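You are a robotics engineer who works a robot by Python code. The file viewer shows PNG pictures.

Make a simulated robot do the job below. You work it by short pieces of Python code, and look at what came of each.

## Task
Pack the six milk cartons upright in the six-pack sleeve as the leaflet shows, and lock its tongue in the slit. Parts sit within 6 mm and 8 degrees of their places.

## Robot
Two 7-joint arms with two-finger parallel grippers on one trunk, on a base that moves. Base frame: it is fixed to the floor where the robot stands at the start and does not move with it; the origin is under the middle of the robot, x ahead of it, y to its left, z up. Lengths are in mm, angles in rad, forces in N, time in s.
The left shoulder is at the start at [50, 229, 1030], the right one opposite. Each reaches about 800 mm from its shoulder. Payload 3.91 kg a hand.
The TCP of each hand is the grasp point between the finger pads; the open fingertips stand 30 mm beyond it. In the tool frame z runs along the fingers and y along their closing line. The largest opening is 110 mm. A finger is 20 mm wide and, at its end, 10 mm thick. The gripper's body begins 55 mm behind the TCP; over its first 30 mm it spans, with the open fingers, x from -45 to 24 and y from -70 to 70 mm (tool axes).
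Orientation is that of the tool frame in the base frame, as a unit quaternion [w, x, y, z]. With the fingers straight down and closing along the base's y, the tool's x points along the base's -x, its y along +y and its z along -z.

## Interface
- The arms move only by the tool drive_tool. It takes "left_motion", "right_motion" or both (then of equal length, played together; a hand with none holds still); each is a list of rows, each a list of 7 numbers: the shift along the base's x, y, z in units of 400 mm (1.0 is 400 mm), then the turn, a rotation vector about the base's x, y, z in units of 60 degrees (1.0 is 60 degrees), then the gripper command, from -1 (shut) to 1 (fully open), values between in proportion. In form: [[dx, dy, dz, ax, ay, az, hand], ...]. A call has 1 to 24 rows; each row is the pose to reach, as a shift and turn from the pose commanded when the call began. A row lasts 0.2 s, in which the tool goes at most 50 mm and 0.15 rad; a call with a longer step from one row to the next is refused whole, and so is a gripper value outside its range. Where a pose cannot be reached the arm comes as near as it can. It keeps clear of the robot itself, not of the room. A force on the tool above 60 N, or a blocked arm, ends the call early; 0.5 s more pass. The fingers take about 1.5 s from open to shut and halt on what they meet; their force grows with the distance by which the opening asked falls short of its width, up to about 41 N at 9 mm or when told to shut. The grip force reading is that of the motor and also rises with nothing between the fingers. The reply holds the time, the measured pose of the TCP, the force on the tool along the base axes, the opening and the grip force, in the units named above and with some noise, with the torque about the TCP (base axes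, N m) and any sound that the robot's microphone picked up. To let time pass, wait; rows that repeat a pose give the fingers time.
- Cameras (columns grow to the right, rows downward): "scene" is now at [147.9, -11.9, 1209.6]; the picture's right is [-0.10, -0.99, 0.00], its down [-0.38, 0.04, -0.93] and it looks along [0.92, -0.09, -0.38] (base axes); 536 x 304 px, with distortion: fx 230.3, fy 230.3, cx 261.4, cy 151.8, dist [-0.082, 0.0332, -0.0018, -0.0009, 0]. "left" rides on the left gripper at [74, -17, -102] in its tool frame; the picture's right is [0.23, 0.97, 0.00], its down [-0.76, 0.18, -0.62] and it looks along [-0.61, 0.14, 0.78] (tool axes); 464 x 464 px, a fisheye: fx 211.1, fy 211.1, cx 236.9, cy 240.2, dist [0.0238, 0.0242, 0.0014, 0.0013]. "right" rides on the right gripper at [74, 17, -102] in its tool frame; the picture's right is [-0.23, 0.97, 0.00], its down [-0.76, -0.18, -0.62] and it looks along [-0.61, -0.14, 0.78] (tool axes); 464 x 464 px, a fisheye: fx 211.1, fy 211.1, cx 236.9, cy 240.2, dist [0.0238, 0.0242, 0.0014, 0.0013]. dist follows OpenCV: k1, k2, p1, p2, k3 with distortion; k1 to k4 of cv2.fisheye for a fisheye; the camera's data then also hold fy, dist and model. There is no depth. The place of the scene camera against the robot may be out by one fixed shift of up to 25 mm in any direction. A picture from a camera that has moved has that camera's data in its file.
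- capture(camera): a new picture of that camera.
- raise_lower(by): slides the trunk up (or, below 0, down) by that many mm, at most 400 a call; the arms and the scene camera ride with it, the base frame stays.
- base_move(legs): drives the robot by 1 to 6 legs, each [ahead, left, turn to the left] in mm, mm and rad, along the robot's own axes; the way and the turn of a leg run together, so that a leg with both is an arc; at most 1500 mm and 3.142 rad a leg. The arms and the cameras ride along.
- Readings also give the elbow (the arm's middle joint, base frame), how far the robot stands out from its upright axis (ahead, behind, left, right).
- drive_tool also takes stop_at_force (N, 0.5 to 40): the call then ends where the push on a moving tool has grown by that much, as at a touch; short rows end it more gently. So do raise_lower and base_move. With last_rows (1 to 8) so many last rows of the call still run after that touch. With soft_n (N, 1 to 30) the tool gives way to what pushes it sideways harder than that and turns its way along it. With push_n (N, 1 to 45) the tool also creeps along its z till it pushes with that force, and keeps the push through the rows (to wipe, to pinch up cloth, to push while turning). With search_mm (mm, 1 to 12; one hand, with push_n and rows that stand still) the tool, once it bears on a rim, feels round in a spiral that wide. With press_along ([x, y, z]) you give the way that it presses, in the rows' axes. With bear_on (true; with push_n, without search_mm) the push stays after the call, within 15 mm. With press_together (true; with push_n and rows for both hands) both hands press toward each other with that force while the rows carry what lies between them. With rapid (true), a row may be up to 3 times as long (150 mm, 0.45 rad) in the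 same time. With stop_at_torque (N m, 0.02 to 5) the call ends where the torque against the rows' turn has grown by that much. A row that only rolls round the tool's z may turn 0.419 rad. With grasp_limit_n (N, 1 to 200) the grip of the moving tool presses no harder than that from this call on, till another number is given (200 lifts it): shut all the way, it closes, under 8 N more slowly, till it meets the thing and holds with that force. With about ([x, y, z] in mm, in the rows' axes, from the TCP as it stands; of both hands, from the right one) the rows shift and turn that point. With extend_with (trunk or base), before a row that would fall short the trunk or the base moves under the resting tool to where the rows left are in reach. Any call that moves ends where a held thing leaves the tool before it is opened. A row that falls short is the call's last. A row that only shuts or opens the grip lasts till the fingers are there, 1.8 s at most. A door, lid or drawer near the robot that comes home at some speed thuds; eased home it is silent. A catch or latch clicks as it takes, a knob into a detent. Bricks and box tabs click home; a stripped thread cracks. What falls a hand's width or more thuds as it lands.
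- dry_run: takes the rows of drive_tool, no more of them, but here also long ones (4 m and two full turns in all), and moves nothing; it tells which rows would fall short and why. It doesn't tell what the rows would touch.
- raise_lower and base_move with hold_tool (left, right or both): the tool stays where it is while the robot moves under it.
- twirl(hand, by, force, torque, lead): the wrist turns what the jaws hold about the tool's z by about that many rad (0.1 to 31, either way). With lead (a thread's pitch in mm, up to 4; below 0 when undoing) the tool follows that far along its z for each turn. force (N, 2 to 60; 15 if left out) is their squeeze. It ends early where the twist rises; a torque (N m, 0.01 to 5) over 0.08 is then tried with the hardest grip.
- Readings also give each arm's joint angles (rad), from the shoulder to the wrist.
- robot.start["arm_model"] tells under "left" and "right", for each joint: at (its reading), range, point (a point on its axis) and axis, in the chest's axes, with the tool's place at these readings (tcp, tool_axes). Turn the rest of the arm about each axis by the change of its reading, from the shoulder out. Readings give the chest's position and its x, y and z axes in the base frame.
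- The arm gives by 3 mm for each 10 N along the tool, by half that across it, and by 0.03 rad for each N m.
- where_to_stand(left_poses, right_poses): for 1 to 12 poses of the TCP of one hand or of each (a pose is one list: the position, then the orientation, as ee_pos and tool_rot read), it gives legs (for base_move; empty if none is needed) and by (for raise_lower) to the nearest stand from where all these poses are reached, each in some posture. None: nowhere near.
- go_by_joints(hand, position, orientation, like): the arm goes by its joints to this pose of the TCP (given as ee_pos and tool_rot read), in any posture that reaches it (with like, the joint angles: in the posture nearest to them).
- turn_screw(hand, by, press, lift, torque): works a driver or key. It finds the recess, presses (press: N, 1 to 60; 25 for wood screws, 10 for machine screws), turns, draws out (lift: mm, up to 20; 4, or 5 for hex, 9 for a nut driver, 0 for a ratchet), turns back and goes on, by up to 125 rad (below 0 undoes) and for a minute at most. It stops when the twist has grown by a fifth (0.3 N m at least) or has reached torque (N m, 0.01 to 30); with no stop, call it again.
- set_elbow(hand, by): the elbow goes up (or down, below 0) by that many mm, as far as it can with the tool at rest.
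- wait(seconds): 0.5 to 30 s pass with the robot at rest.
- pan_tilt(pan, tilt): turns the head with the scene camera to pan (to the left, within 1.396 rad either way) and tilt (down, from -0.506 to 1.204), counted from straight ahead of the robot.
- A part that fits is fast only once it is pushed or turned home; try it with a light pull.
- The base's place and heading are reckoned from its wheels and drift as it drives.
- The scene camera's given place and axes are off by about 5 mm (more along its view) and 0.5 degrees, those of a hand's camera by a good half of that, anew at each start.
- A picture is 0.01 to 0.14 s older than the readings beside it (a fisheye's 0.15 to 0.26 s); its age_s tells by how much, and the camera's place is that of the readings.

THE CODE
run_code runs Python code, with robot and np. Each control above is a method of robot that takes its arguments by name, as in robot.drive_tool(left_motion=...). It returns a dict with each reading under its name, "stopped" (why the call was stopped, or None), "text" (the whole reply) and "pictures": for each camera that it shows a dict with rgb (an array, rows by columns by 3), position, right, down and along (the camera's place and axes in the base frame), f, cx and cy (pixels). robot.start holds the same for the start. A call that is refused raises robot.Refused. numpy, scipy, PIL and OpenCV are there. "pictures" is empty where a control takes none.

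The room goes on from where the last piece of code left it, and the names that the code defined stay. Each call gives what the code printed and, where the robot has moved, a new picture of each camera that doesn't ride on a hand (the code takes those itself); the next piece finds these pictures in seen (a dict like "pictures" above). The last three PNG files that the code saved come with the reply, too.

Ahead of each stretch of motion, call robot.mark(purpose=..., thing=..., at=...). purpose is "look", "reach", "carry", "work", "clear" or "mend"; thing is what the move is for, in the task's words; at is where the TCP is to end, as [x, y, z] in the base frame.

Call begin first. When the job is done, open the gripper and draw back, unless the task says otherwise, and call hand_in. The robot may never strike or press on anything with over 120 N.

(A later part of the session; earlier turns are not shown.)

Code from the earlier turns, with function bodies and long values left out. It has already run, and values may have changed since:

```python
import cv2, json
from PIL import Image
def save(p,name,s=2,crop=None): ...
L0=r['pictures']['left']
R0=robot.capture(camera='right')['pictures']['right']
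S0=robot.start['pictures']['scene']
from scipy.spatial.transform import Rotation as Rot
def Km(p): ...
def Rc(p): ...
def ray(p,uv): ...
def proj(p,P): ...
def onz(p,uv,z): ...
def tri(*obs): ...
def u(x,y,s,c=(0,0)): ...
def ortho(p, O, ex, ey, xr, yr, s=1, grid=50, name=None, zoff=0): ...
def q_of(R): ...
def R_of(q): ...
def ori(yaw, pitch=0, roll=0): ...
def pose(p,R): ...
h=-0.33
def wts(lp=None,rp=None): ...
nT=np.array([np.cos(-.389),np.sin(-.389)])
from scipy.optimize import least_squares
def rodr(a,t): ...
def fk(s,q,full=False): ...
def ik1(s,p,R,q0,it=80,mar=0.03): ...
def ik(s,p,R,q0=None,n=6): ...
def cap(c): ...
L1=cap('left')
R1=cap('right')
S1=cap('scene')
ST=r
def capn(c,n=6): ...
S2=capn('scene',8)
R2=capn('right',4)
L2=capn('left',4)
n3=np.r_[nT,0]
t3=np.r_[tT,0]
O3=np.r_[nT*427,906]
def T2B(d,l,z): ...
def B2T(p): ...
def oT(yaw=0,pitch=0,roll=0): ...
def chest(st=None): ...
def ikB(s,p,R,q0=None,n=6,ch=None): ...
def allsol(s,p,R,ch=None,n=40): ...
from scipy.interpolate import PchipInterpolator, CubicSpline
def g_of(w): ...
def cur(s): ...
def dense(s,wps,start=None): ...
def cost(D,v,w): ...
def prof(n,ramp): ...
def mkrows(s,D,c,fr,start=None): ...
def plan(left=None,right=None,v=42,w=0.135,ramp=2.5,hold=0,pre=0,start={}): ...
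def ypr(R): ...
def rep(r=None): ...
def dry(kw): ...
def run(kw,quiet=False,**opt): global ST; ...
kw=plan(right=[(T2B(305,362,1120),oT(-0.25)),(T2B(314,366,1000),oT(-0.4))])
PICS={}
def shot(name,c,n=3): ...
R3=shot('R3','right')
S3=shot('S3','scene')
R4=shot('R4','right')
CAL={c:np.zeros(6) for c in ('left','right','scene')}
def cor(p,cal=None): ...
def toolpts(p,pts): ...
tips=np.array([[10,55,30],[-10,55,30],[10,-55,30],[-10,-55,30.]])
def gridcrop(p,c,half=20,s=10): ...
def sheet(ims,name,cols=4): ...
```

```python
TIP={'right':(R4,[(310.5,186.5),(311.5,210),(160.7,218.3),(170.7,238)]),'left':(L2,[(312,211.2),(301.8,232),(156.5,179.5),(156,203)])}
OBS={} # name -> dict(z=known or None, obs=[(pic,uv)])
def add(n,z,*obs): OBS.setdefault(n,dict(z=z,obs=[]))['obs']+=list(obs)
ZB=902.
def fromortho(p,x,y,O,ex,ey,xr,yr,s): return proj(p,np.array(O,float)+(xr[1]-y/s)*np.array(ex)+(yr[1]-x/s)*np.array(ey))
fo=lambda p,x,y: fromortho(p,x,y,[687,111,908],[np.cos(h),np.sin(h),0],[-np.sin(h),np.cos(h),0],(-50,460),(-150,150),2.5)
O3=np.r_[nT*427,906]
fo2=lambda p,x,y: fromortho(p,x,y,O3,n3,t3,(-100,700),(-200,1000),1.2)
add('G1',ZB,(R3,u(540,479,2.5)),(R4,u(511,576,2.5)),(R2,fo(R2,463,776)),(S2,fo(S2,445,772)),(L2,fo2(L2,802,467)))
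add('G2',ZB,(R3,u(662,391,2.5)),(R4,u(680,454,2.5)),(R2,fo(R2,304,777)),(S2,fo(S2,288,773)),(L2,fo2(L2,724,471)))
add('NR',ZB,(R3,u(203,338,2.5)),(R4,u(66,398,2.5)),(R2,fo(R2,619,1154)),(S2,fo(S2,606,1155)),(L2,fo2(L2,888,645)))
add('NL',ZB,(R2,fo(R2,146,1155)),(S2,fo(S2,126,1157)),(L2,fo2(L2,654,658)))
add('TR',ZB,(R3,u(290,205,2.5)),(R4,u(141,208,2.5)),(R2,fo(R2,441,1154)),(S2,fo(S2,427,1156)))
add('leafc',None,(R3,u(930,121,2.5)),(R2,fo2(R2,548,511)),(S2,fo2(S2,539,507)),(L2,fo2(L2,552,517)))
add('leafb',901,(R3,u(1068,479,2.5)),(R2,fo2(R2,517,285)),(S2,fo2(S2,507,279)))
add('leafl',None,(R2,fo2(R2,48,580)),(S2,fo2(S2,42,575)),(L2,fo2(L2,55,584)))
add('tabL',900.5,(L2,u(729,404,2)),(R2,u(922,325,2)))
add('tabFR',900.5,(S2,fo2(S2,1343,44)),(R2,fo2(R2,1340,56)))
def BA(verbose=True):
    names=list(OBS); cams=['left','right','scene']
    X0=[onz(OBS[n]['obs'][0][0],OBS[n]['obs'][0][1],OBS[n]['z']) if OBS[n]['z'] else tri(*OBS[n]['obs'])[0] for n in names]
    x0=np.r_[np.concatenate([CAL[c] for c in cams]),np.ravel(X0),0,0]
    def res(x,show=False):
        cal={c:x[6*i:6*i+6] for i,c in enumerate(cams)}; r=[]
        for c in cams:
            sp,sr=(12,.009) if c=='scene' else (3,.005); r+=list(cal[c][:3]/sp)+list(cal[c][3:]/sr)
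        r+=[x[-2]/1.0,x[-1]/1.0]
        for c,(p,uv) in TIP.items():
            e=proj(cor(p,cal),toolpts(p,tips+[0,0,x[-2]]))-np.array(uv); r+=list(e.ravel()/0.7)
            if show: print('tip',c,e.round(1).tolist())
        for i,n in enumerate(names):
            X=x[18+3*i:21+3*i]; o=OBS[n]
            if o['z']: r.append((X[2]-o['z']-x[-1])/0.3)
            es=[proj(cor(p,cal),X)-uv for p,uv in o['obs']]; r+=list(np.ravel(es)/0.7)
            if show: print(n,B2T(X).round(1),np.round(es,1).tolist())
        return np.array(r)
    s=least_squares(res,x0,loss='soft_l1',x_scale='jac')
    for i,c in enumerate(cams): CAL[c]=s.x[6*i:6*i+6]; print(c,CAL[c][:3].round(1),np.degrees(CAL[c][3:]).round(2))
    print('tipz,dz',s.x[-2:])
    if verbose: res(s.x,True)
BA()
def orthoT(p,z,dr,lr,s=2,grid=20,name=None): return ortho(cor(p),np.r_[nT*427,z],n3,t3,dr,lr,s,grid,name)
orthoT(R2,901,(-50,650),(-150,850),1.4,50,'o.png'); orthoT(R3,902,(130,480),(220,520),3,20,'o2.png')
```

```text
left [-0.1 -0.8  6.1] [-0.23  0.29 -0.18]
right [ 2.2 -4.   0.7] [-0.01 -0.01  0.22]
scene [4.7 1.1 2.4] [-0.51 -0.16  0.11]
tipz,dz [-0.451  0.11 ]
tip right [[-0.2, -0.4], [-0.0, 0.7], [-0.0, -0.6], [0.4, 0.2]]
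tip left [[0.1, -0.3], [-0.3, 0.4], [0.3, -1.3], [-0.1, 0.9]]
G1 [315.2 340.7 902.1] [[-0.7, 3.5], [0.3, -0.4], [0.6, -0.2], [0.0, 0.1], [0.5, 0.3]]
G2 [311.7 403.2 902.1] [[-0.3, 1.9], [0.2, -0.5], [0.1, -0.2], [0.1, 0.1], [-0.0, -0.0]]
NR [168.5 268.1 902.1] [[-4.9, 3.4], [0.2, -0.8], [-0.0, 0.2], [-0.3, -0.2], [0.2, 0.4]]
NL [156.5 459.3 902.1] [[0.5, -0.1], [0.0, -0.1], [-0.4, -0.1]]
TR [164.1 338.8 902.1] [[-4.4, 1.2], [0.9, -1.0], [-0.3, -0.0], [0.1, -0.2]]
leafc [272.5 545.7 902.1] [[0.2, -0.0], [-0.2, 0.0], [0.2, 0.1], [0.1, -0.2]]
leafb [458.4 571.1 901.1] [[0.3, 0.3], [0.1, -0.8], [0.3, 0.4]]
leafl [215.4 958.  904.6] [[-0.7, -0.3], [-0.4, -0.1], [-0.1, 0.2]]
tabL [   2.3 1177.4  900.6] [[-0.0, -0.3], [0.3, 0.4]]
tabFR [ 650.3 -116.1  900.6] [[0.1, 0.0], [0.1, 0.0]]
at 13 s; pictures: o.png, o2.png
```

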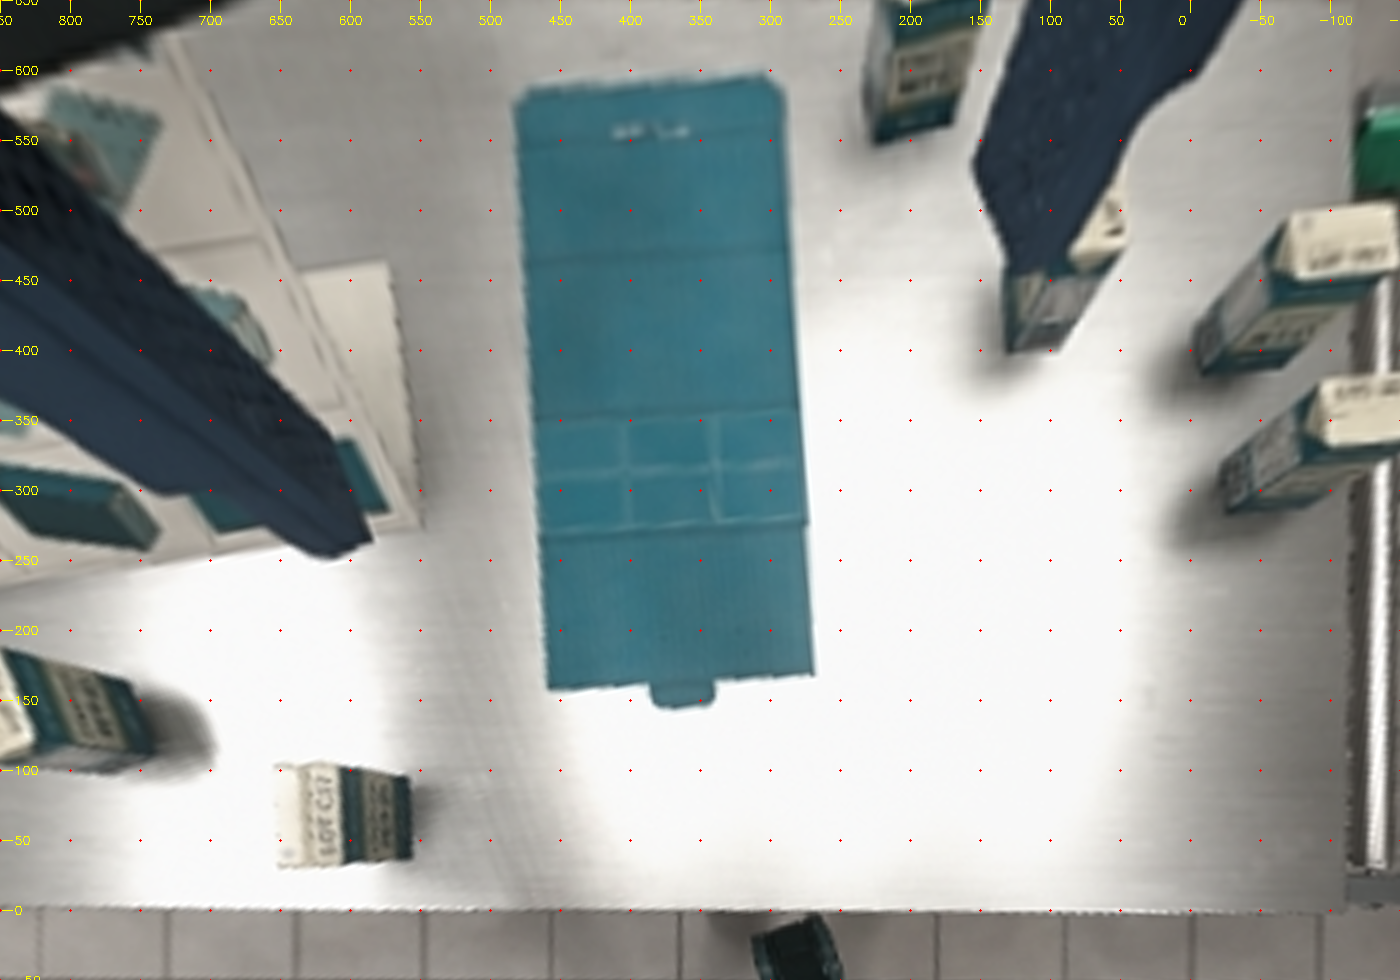

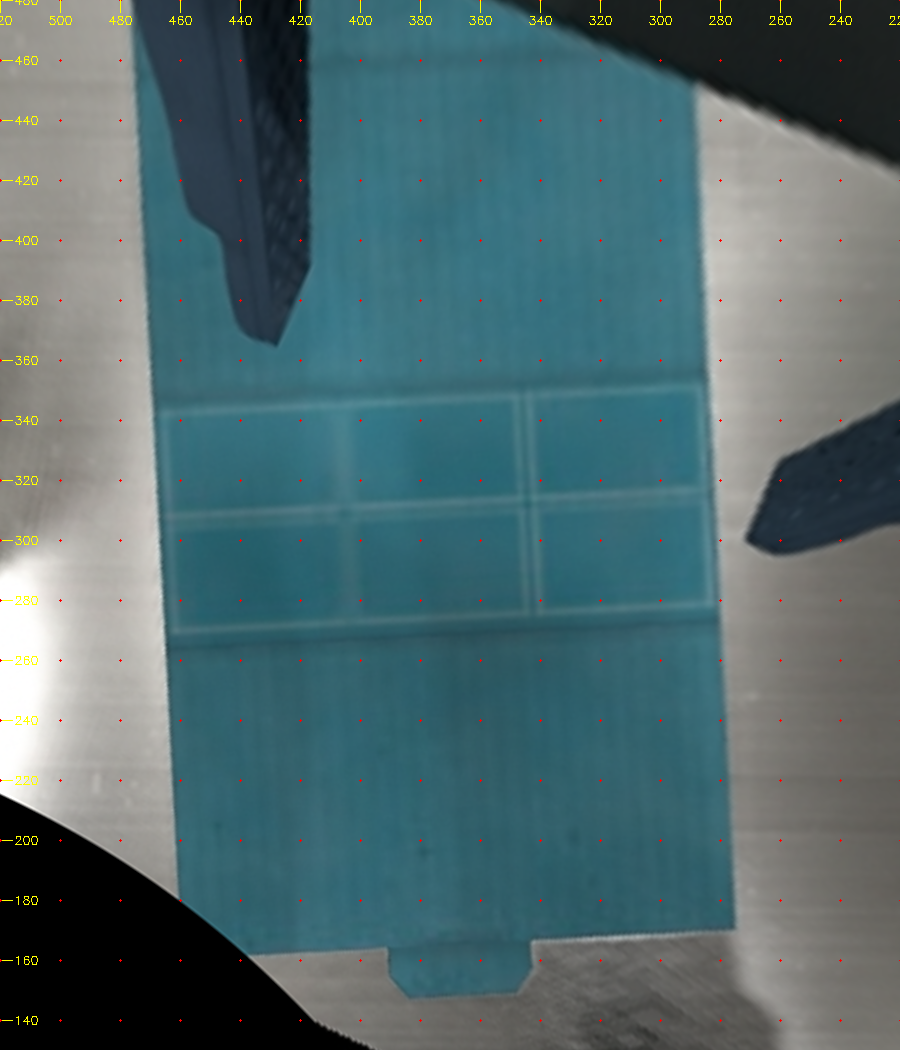

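```python
def settle(t=0.5):
    global ST
    ST=robot.wait(seconds=t); return ST
settle(); rep()
R5=shot('R5','right'); print(R5['position'],R4['position'],R5['age_s'],R4['age_s'],R3['age_s'])
print(np.abs(R5['rgb'].astype(int)-R4['rgb']).mean())
sheet([gridcrop(p,c,20,8) for p in (R4,R5) for c in ((204,230),(272,181),(26,159),(56,83))],'g.png',4)
orthoT(R5,902,(130,480),(220,520),3,20,'o2.png')
```

```text
left T [  75.9  749.4 1319.1] z [ 0.  0. -1.] y [-0.381  0.925  0.   ] F [ 0.2 -0.8 -0.4] w 109.8 gf 0.0 q [ 2.35  0.5  -1.89  0.97 -1.04  2.01 -2.66] elb [-192.  757. 1370.]
right T [314.5 367.8 931.5] z [ 0.  0. -1.] y [0.392 0.92  0.   ] F [-1.   0.5  0.6] w 110.1 gf 0.1 q [ 1.78  0.41 -2.18  1.17 -1.16  1.19 -1.74] elb [ 151.  141. 1229.]
t 13.7 chest [251.3, 249.4, 1179.0]
[ 787.5  122.1 1034.8] [ 788.   122.8 1035.7] 0.219 0.244 0.235
1.258140730281411
at 14 s; pictures: scene, g.png, o2.png
```

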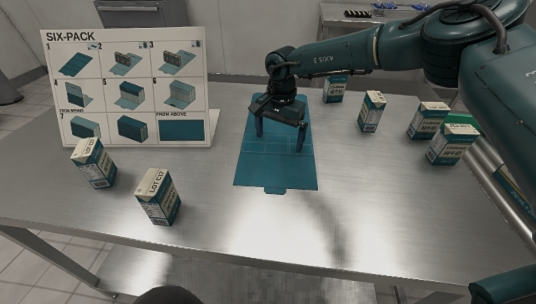

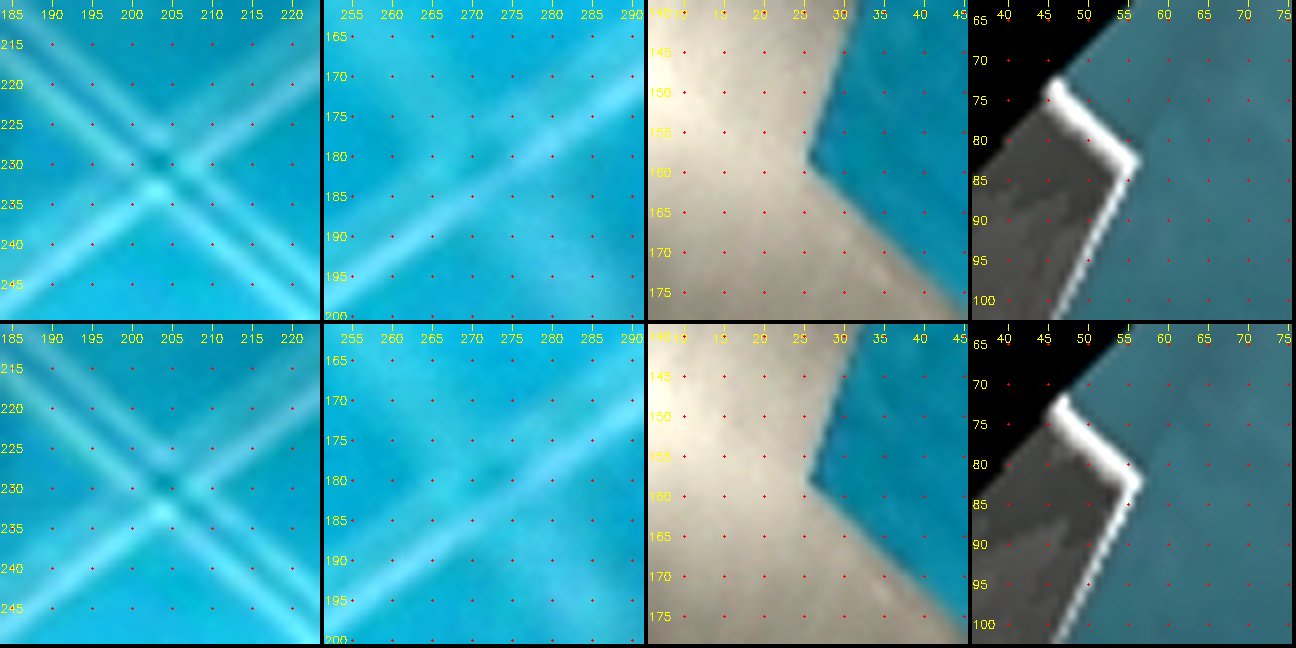

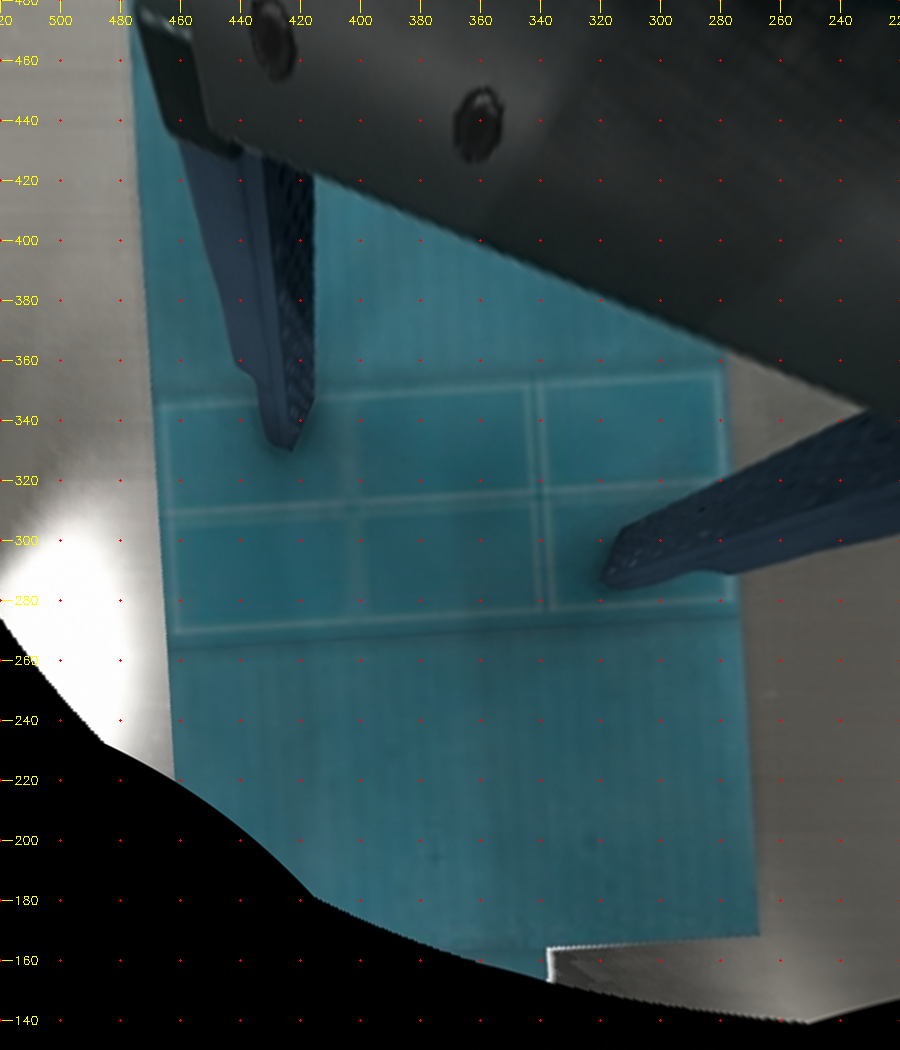

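```python
CAMT={'left':np.array([74,-17,-102.]),'right':np.array([74,17,-102.])}
def tcpcam(p): return p['position']-R_of(ST[p['cam']+'_tool_rot']).apply(CAMT[p['cam']])
for i in range(3):
    settle(); print(B2T(ST['right_ee_pos']).round(1),ST['right_tool_rot'],ST['right_contact_force'],B2T(ST['left_ee_pos']).round(1))
    for j in range(2):
        r=robot.capture(camera='right'); p=r['pictures']['right']; p['cam']='right'; print('   cam',B2T(tcpcam(p)).round(1),p['along'],r['taken'])
print(r['text'])
```

```text
[314.5 367.7 931.5] [0.0, 0.386, 0.923, 0.0] [-0.3, -0.1, -0.4] [  75.9  749.4 1319.1]
   cam [316.8 366.8 932.8] [ 0.325 -0.529 -0.784] 
   cam [316.8 366.8 932.8] [ 0.325 -0.529 -0.784] 
[314.5 367.7 931.5] [0.0, 0.386, 0.923, 0.0] [0.2, -0.8, 0.4] [  75.9  749.4 1319.1]
   cam [316.9 366.8 932.8] [ 0.325 -0.529 -0.784] 
   cam [316.9 366.8 932.8] [ 0.325 -0.529 -0.784] 
[314.5 367.8 931.5] [0.0, 0.386, 0.923, 0.0] [0.8, -0.6, -0.9] [  75.9  749.4 1319.1]
   cam [316.9 366.9 932.8] [ 0.325 -0.529 -0.784] 
   cam [316.9 366.9 932.8] [ 0.325 -0.529 -0.784] 
taken
at 15 s; pictures: scene
```

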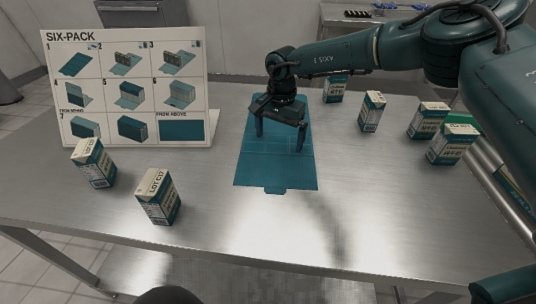

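```python
CAMR={'left':Rot.from_matrix(np.array([[0.23,0.97,0],[-0.76,0.18,-0.62],[-0.61,0.14,0.78]]).T),'right':Rot.from_matrix(np.array([[-0.23,0.97,0],[-0.76,-0.18,-0.62],[-0.61,-0.14,0.78]]).T)}
for nm,p,c,st in (('L0',L0,'left',robot.start),('L2',L2,'left',L2['st']),('R0',R0,'right',robot.start),('R2',R2,'right',R2['st']),('R3',R3,'right',R3['st']),('R4',R4,'right',R4['st']),('R5',R5,'right',R5['st'])):
    Rt=R_of(st[c+'_tool_rot']); M=Rt.inv().as_matrix()@Rc(p)
    print(nm,Rt.inv().apply(p['position']-st[c+'_ee_pos']).round(1),M.T.round(4).tolist())
    cc,A=chest(st); pp,RR=fk(c,st[c+'_joint angles']); print('    fk-read',(cc+A@pp-st[c+'_ee_pos']).round(1))
print(L1['position']-L0['position'],R1['position']-R0['position'],S1['position']-S0['position'])
print(L2['position']-L1['position'],R2['position']-R1['position'])
```

```text
L0 [  73.7  -15.6 -102.3] [[0.2272, 0.9739, 0.0], [-0.7623, 0.1778, -0.6224], [-0.6061, 0.1414, 0.7827]]
    fk-read [-0.2 -0.3 -0.3]
L2 [  72.9  -15.6 -102.3] [[0.2252, 0.9743, 0.0013], [-0.7627, 0.1771, -0.6222], [-0.6064, 0.1391, 0.7828]]
    fk-read [ 1.1 -0.2  1.6]
R0 [  73.    17.9 -102.2] [[-0.2259, 0.9741, 0.001], [-0.7618, -0.1761, -0.6234], [-0.6071, -0.1416, 0.7819]]
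    fk-read [ 0.4 -0.3 -0.8]
R2 [  73.4   17.9 -100.6] [[-0.2257, 0.9742, 0.0009], [-0.7616, -0.1757, -0.624], [-0.6076, -0.1415, 0.7815]]
    fk-read [-0.5  0.9 -0.3]
R3 [  74.    17.9 -103.3] [[-0.2249, 0.9744, 0.0004], [-0.7631, -0.176, -0.6218], [-0.6058, -0.1401, 0.7831]]
    fk-read [ 0.5 -0.5  1.1]
R4 [  73.4   16.  -102.4] [[-0.2271, 0.9739, -0.0007], [-0.7627, -0.1783, -0.6216], [-0.6055, -0.1406, 0.7833]]
    fk-read [-0.8 -0.4 -0.9]
R5 [  71.6   17.1 -103.3] [[-0.2247, 0.9744, 0.0007], [-0.764, -0.1758, -0.6209], [-0.6048, -0.1401, 0.7839]]
    fk-read [ 1.3 -0.8  0.7]
[  1.3  -1.6 148.5] [  0.1   0.3 149.9] [  0.2   0.  148.8]
[250.2 250.5   0.7] [251.5 247.9  -0.8]
at 15 s; pictures: none, as the robot has not moved
```

```python
for o in OBS.values(): o['obs']=[x for x in o['obs'] if x[0] is not R3]
OBS.pop('leafb'); BA(False)
def blankpts(d,l,yaw):
    loc=np.array([(x,y) for x in np.linspace(-150,274,40) for y in (-96,96)]+[(274,y) for y in np.linspace(-96,96,10)]+[(-168,0)])
    c,s=np.cos(yaw),np.sin(yaw); return loc@np.array([[c,s],[-s,c]])+[d,l]
obst=np.array([(272+t*186,546+t*25) for t in np.linspace(0,1,20)]+[(272-t*57,546+t*412) for t in np.linspace(0,1,30)]+[(36+t*63,556) for t in np.linspace(0,1,8)]+[(400,131),(465,135),(546,228),(560,167)])
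n=22; fr=prof(n,4)[0]; p0,R0_=np.array(T2B(315.6,367.4,932)),oT(-0.4); rows=[]
for f in fr:
    yaw=0.061+1.51*(f**1.3); d=313.5+(71-313.5)*(1-(1-f)**1.3); l=372+(250-372)*(1-(1-f)**1.8)
    cl=np.linalg.norm(blankpts(d,l,yaw)[:,None]-obst[None],axis=2).min()
    a=yaw-0.061; off=np.array([[np.cos(a),-np.sin(a)],[np.sin(a),np.cos(a)]])@[2.1,-4.6]
    p=T2B(d+off[0],l+off[1],932); rows.append([*((p-p0)/400),0,0,a/(np.pi/3),1.]); print(round(f,2),round(d),round(l),round(yaw,2),round(cl))
kw=dict(right_motion=[[0,0,0,0,0,0,1.]]*2+[[float(v) for v in r] for r in rows]); dry(kw)
```

```text
left [-0.  -0.6  5.9] [-0.21  0.25 -0.18]
right [ 2.3 -3.7  0.5] [ 0.03 -0.05  0.26]
scene [6.4 2.9 0.4] [-0.32 -0.27  0.25]
tipz,dz [-0.649 -0.049]
0.01 310 370 0.07 61
0.03 303 364 0.08 60
0.07 291 357 0.11 60
0.12 275 346 0.16 64
0.18 259 336 0.22 72
0.23 243 326 0.29 78
0.28 228 317 0.36 67
0.34 213 308 0.43 56
0.39 198 300 0.51 45
0.45 183 292 0.59 33
0.5 169 285 0.67 22
0.55 156 279 0.76 12
0.61 143 273 0.85 19
0.66 130 267 0.94 35
0.72 118 263 1.04 48
0.77 107 259 1.13 37
0.82 97 255 1.23 10
0.88 87 253 1.33 15
0.93 79 251 1.43 23
0.97 74 250 1.5 29
0.99 72 250 1.55 31
1.0 71 250 1.57 32
dry 24 rows: every row is in reach
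at 15 s; pictures: scene
```

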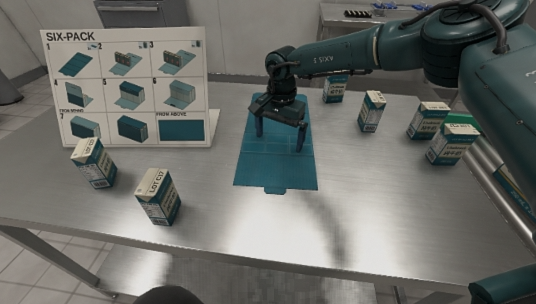

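```python
rows=[];cls=[]
for f in fr:
    yaw=0.061+1.51*(f**1.3); d=313.5+(71-313.5)*(1-(1-f)**1.3); l=372+(250-372)*(1-(1-f)**1.8)-24*np.sin(np.pi*f**1.8)
    cls.append(round(np.linalg.norm(blankpts(d,l,yaw)[:,None]-obst[None],axis=2).min()))
    a=yaw-0.061; off=np.array([[np.cos(a),-np.sin(a)],[np.sin(a),np.cos(a)]])@[2.1,-4.6]
    p=T2B(d+off[0],l+off[1],932); rows.append([*((p-p0)/400),0,0,a/(np.pi/3),1.])
print(cls)
kw=dict(right_motion=[[0,0,0,0,0,0,1.]]*2+[[float(v) for v in r] for r in rows]); t=dry(kw)
if 'every row is in reach' in t and min(cls)>=20:
    robot.mark(purpose='carry',thing='six-pack sleeve',at=list(T2B(75.6,251.7,932)))
    run(kw,push_n=8); settle(); rep()
    R6=shot('R6','right'); S6=shot('S6','scene'); save(R6,'r.png',2); save(S6,'s.png',3)
```

```text
[61, 59, 59, 62, 69, 78, 75, 66, 58, 49, 40, 32, 34, 55, 69, 48, 30, 29, 32, 34, 33, 32]
dry 24 rows: every row is in reach
left T [  75.6  749.1 1319.3] z [ 0.  0. -1.] y [-0.381  0.925  0.   ] F [-0.4  0.5 -0.6] w 109.8 gf 0.1 q [ 2.35  0.5  -1.89  0.97 -1.04  2.01 -2.66] elb [-192.  757. 1370.]
right T [ 75.7 250.8 931.1] z [-0.001 -0.001 -1.   ] y [-0.894  0.448  0.001] F [ 0.4 -2.9  7.8] w 109.5 gf 0.1 q [ 2.    0.93 -2.28  2.37 -1.65  1.14 -2.5 ] elb [ 106.  -19. 1247.]
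>> right joints allow a turn about the tool's z of: [5.411, -0.524]
t 20.4 chest [251.0, 249.3, 1179.0]
left T [  75.7  749.3 1319.3] z [ 0.  0. -1.] y [-0.381  0.925  0.   ] F [ 0.3 -0.3  0.2] w 109.8 gf 0.1 q [ 2.35  0.5  -1.89  0.97 -1.04  2.01 -2.66] elb [-192.  757. 1370.]
right T [ 75.7 251.  931. ] z [-0.003 -0.003 -1.   ] y [-0.895  0.446  0.001] F [ 1.6 -2.6  6.9] w 109.5 gf 0.0 q [ 2.    0.93 -2.28  2.37 -1.65  1.14 -2.5 ] elb [ 106.  -19. 1247.]
t 20.9 chest [251.0, 249.4, 1179.0]
at 21 s; pictures: scene, r.png, s.png
```

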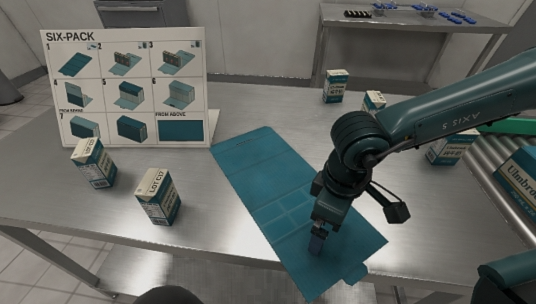

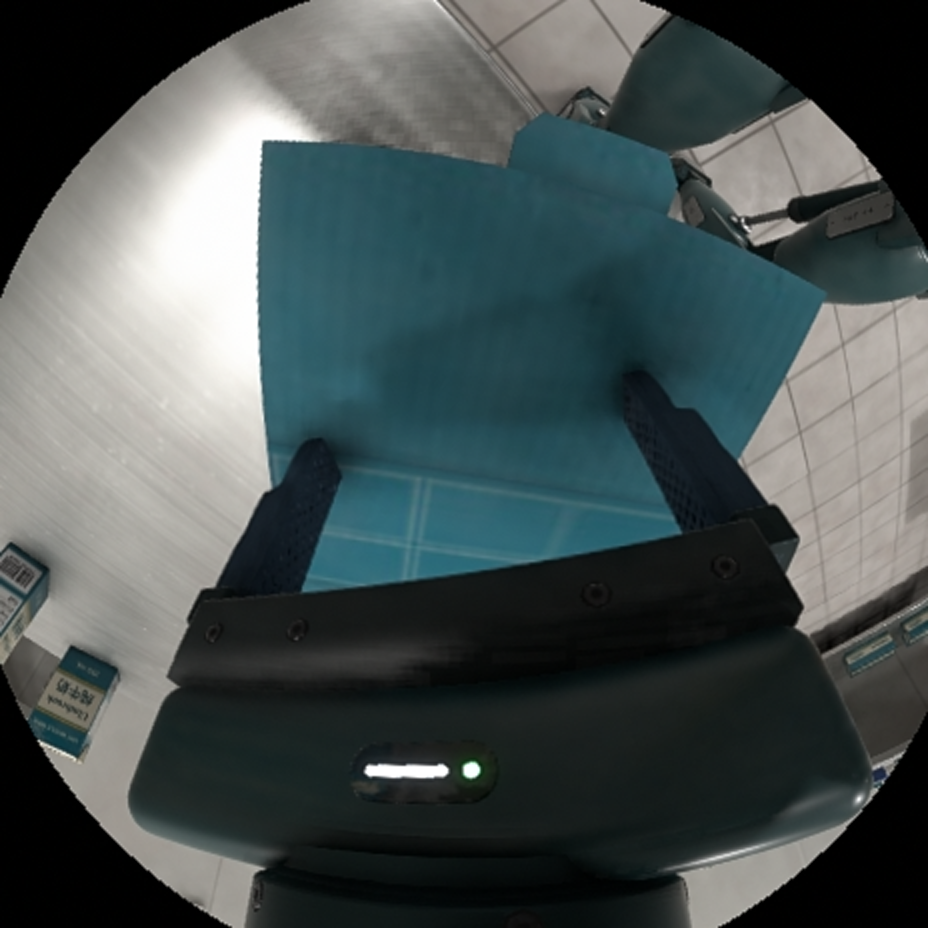

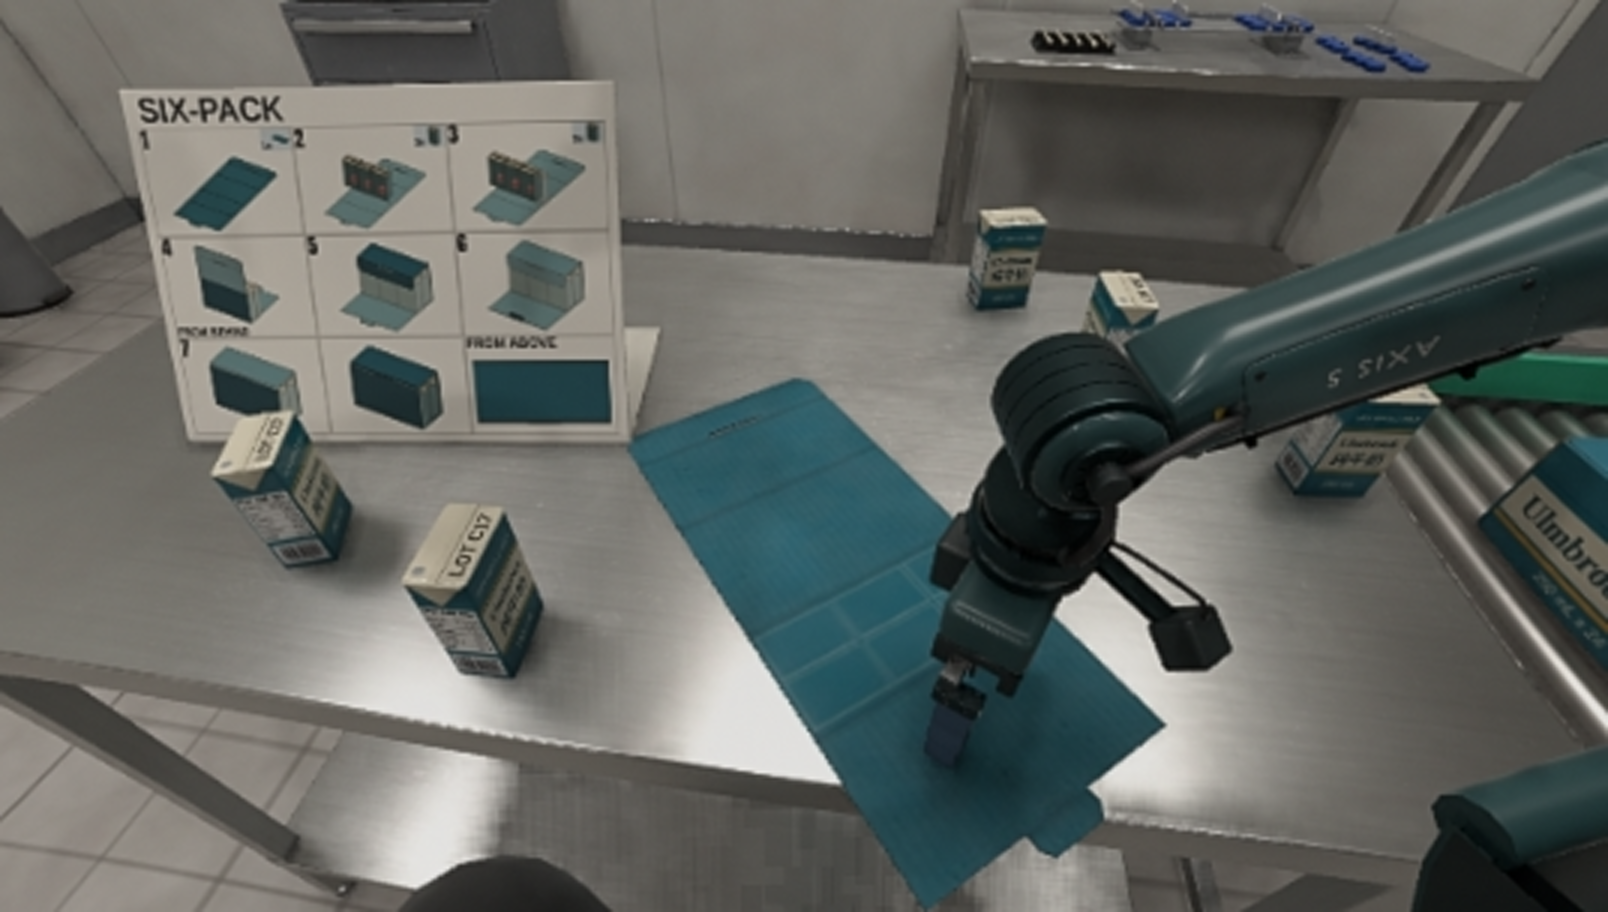

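```python
a=orthoT(S6,902,(-150,480),(0,700),1.8,50,'o.png'); b=orthoT(R6,902,(-150,300),(50,500),2.2,50,'o2.png')
sheet([gridcrop(p,c,25,10) for c in ((212,138),(62,140)) for p in (S2,S6)],'g.png',2)
```

```text
at 21 s; pictures: o.png, o2.png, g.png
```

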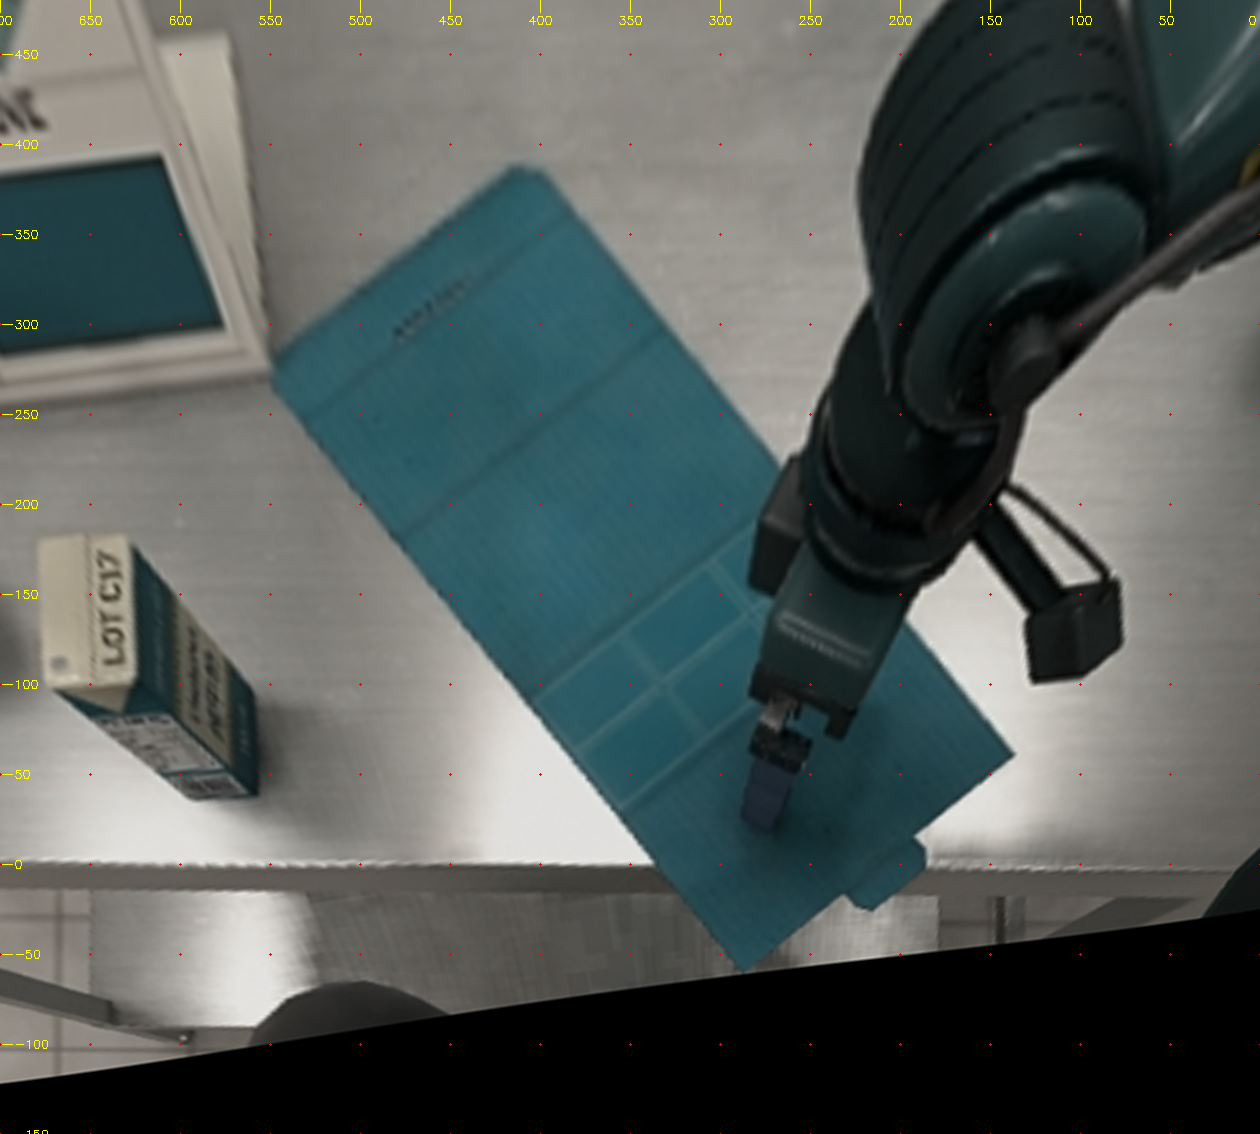

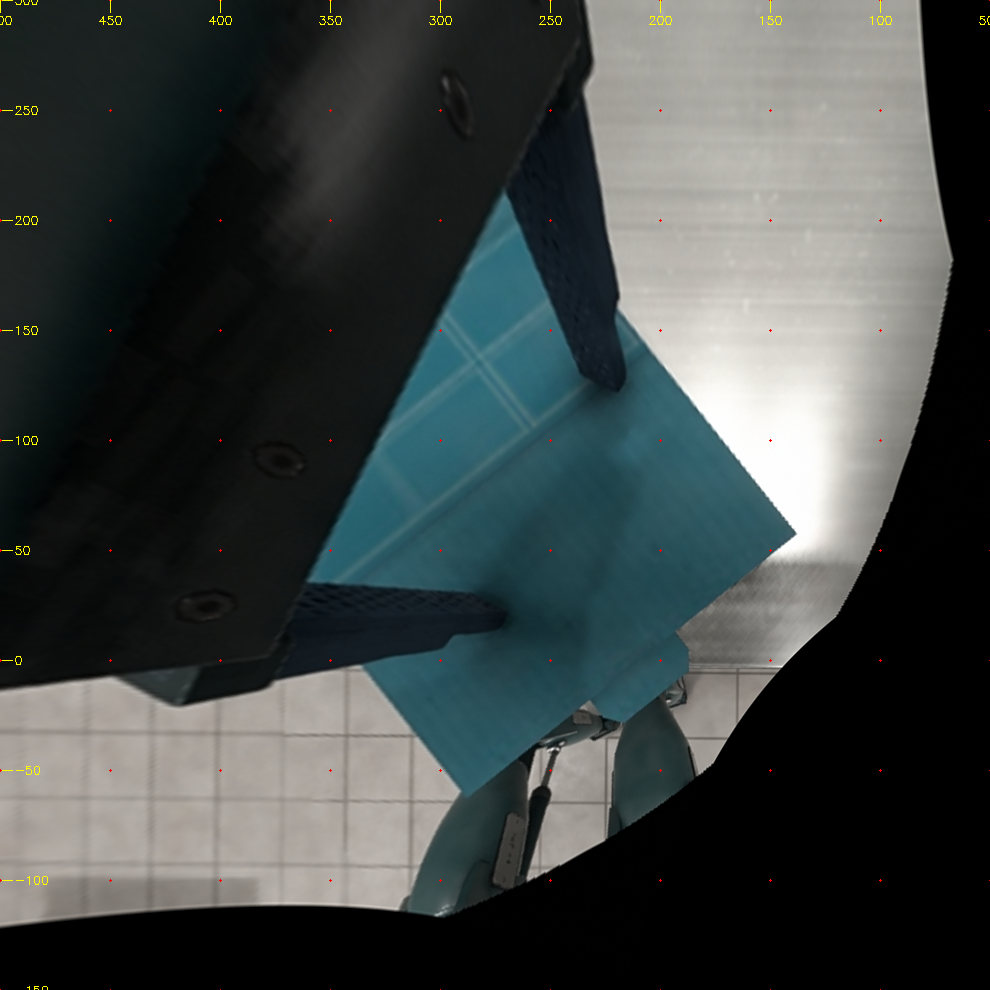

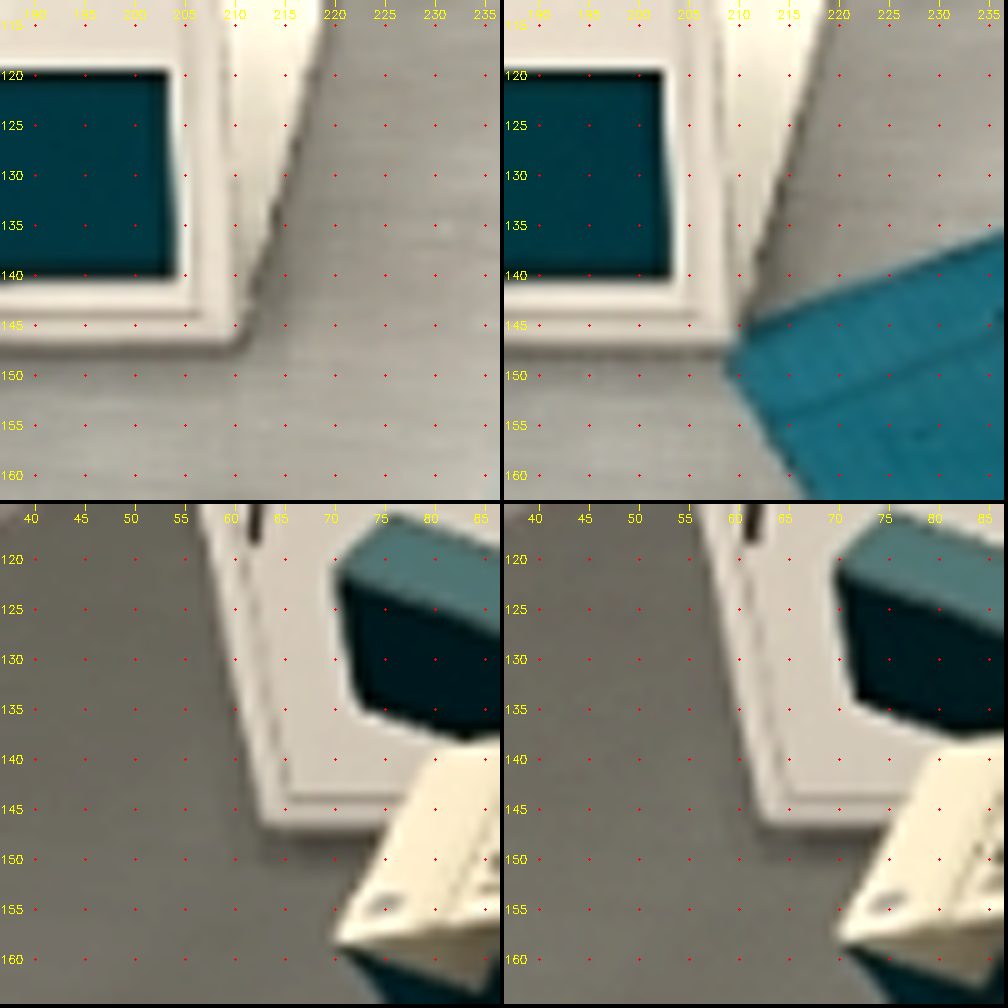

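```python
def c_grip(): pass
robot.mark(purpose='mend',thing='six-pack sleeve',at=list(T2B(269,429,932)))
kw=plan(right=[(T2B(85,260,955),oT(1.05)),(T2B(255,418,958),oT(0.25)),(T2B(269,429,938),oT(0.2))],v=40)
t=dry(kw)
if 'every row is in reach' in t:
    run(kw)
    run(dict(right_motion=[[0,0,0,0,0,0,1.]]*4),push_n=12); settle(); rep()
    R7=shot('R7','right'); S7=shot('S7','scene'); save(R7,'r.png',2); orthoT(R7,902,(50,450),(200,600),2.2,50,'o2.png')
```

```text
dry 10 rows: every row is in reach
left T [  75.9  749.2 1319.2] z [ 0.  0. -1.] y [-0.381  0.925  0.   ] F [0.9 0.2 0.7] w 109.8 gf 0.0 q [ 2.35  0.5  -1.89  0.97 -1.04  2.01 -2.66] elb [-192.  757. 1370.]
right T [267.6 430.9 936.4] z [ 0.008 -0.004 -1.   ] y [-0.207  0.978 -0.005] F [0.2 0.5 0.2] w 110.1 gf 0.0 q [ 1.73  0.32 -2.03  1.23 -1.28  1.24 -2.13] elb [ 151.  170. 1219.]
>> right joints allow a turn about the tool's z of: [5.236, -0.873]
t 23.5 chest [251.3, 249.4, 1179.1]
left T [  75.   748.2 1319.9] z [ 0.002  0.001 -1.   ] y [-0.381  0.925 -0.   ] F [ 0.1 -1.1 -0.2] w 109.8 gf 0.1 q [ 2.35  0.5  -1.89  0.97 -1.04  2.01 -2.66] elb [-192.  757. 1370.]
right T [267.8 429.2 931.2] z [ 0.008  0.002 -1.   ] y [-0.207  0.978  0.001] F [-0.5 -3.  13. ] w 109.6 gf 0.0 q [ 1.72  0.32 -2.03  1.23 -1.29  1.23 -2.14] elb [ 147.  172. 1214.]
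>> right joints allow a turn about the tool's z of: [5.236, -0.873]
t 24.5 chest [249.3, 249.8, 1178.6]
left T [  75.   748.3 1319.9] z [ 0.002  0.001 -1.   ] y [-0.381  0.925 -0.   ] F [-0.1  0.1 -0.3] w 109.8 gf 0.0 q [ 2.35  0.5  -1.89  0.97 -1.04  2.01 -2.66] elb [-192.  757. 1370.]
right T [267.8 429.2 931.2] z [ 0.008  0.002 -1.   ] y [-0.207  0.978  0.001] F [-1.3 -3.  12.5] w 109.6 gf 0.0 q [ 1.72  0.32 -2.03  1.23 -1.29  1.23 -2.14] elb [ 147.  172. 1214.]
t 25.0 chest [249.3, 249.8, 1178.5]
at 25 s; pictures: scene, r.png, o2.png
```

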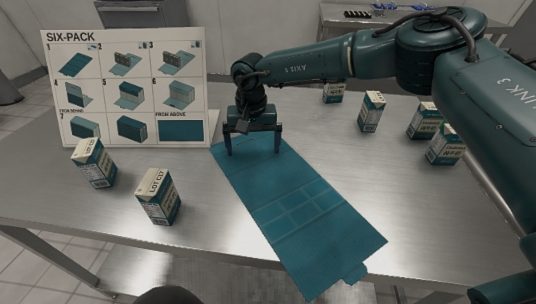

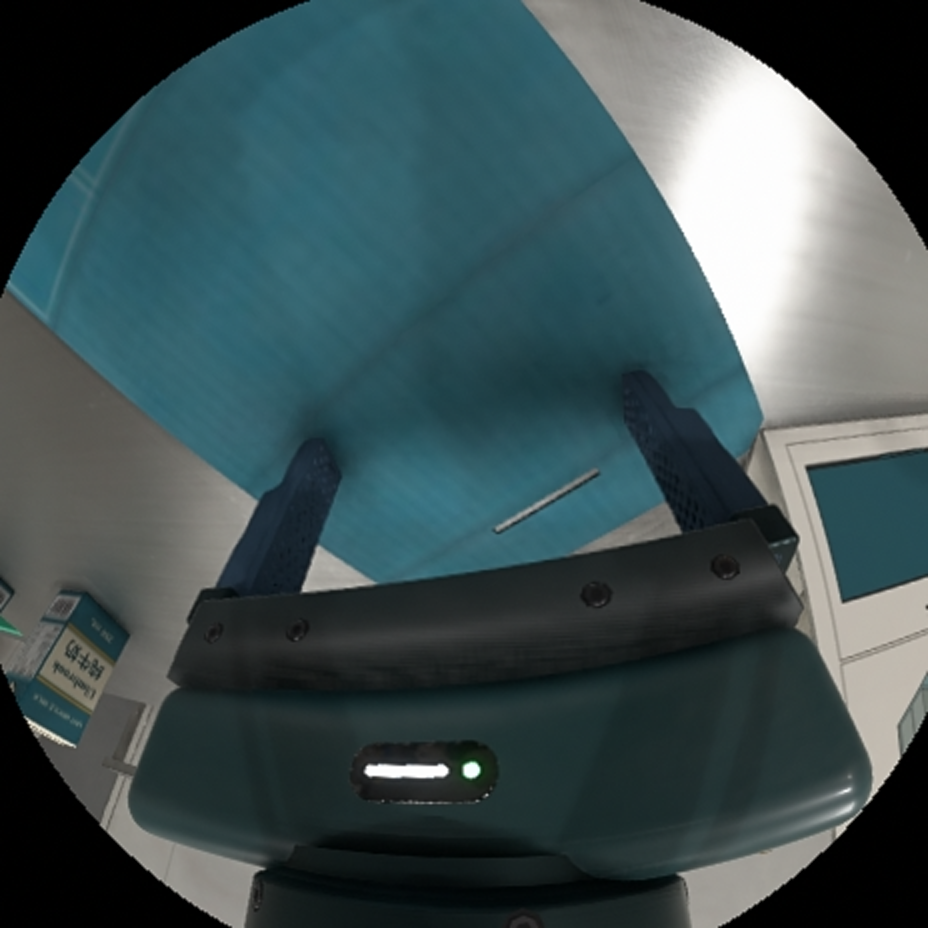

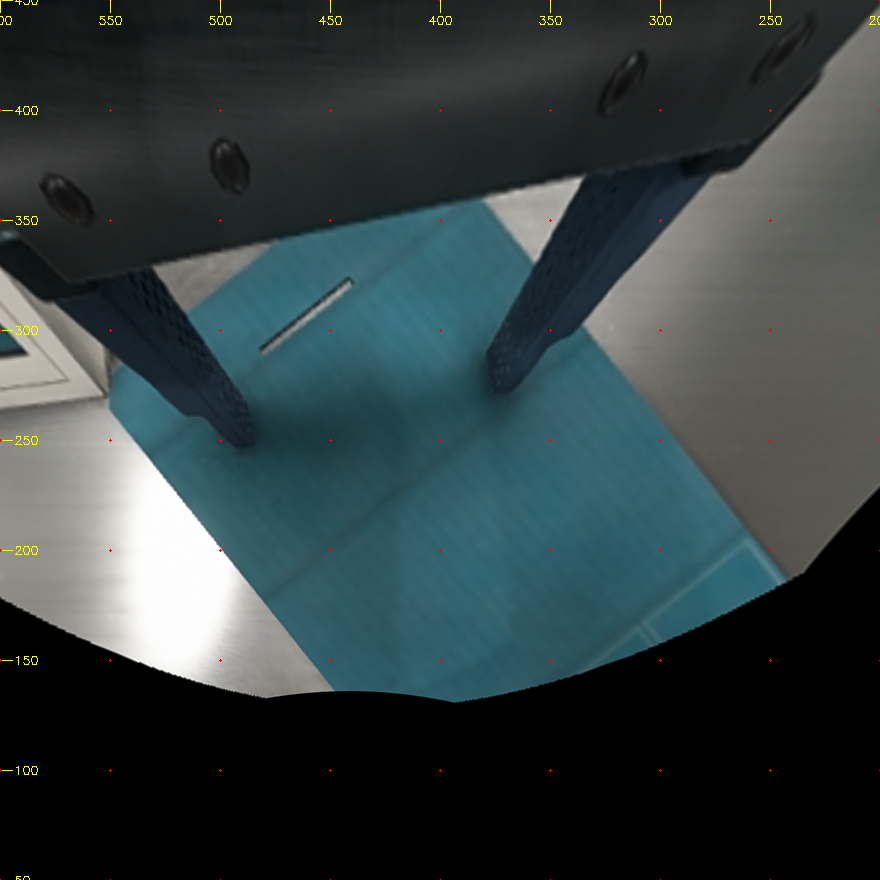

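```python
def dragrows(b0,tcp,bs,n):
    # b=(d,l,yaw) of base panel centre; tcp in T; path through bs
    B=np.array([b0]+bs); t=np.r_[0,np.cumsum(np.linalg.norm(np.diff(B*[1,1,200],axis=0),axis=1))]; f=prof(n,3)[0]*t[-1]
    BB=PchipInterpolator(t,B)(f); off=np.array(tcp[:2])-b0[:2]; rows=[];cl=[]
    for d,l,yaw in BB:
        a=yaw-b0[2]; o=np.array([[np.cos(a),-np.sin(a)],[np.sin(a),np.cos(a)]])@off
        dp=T2B(d+o[0],l+o[1],0)-T2B(tcp[0],tcp[1],0); rows.append([float(v) for v in (*(dp/400),0,0,a/(np.pi/3),1.)])
        cl.append(round(np.linalg.norm(blankpts(d,l,yaw)[:,None]-obst[None],axis=2).min()))
    print(cl,'end',d+o[0],l+o[1]); return dict(right_motion=rows),T2B(d+o[0],l+o[1],932)
kw,e=dragrows(np.array([118.5,307,0.68]),[268,429.2],[(104,262,0.78),(92,228,1.05)],14)
t=dry(kw)
if 'every row is in reach' in t:
    robot.mark(purpose='carry',thing='six-pack sleeve',at=list(e))
    run(kw,push_n=12); settle()
    R8=shot('R8','right'); S8=shot('S8','scene'); orthoT(S8,902,(-150,480),(0,700),1.5,50,'o.png'); orthoT(R8,902,(0,400),(150,550),2.2,50,'o2.png')
```

```text
[6, 6, 14, 24, 34, 44, 51, 60, 68, 76, 82, 74, 66, 63] end 187.19353238198374 395.9919087118193
dry 14 rows: every row is in reach
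left T [  76.2  748.6 1319.2] z [ 0.  0. -1.] y [-0.381  0.925  0.   ] F [0.6 0.3 0.9] w 109.8 gf 0.1 q [ 2.35  0.5  -1.89  0.97 -1.04  2.01 -2.66] elb [-192.  757. 1370.]
right T [189.6 397.2 931.7] z [ 0.007  0.004 -1.   ] y [-0.536  0.844 -0.001] F [ 4.2 -1.2 10.3] w 110.1 gf 0.1 q [ 1.79  0.48 -2.05  1.67 -1.41  1.18 -2.21] elb [ 151.  120. 1231.]
>> right joints allow a turn about the tool's z of: [5.411, -0.698]
t 28.3 chest [250.0, 249.9, 1177.9]
at 29 s; pictures: scene, o.png, o2.png
```

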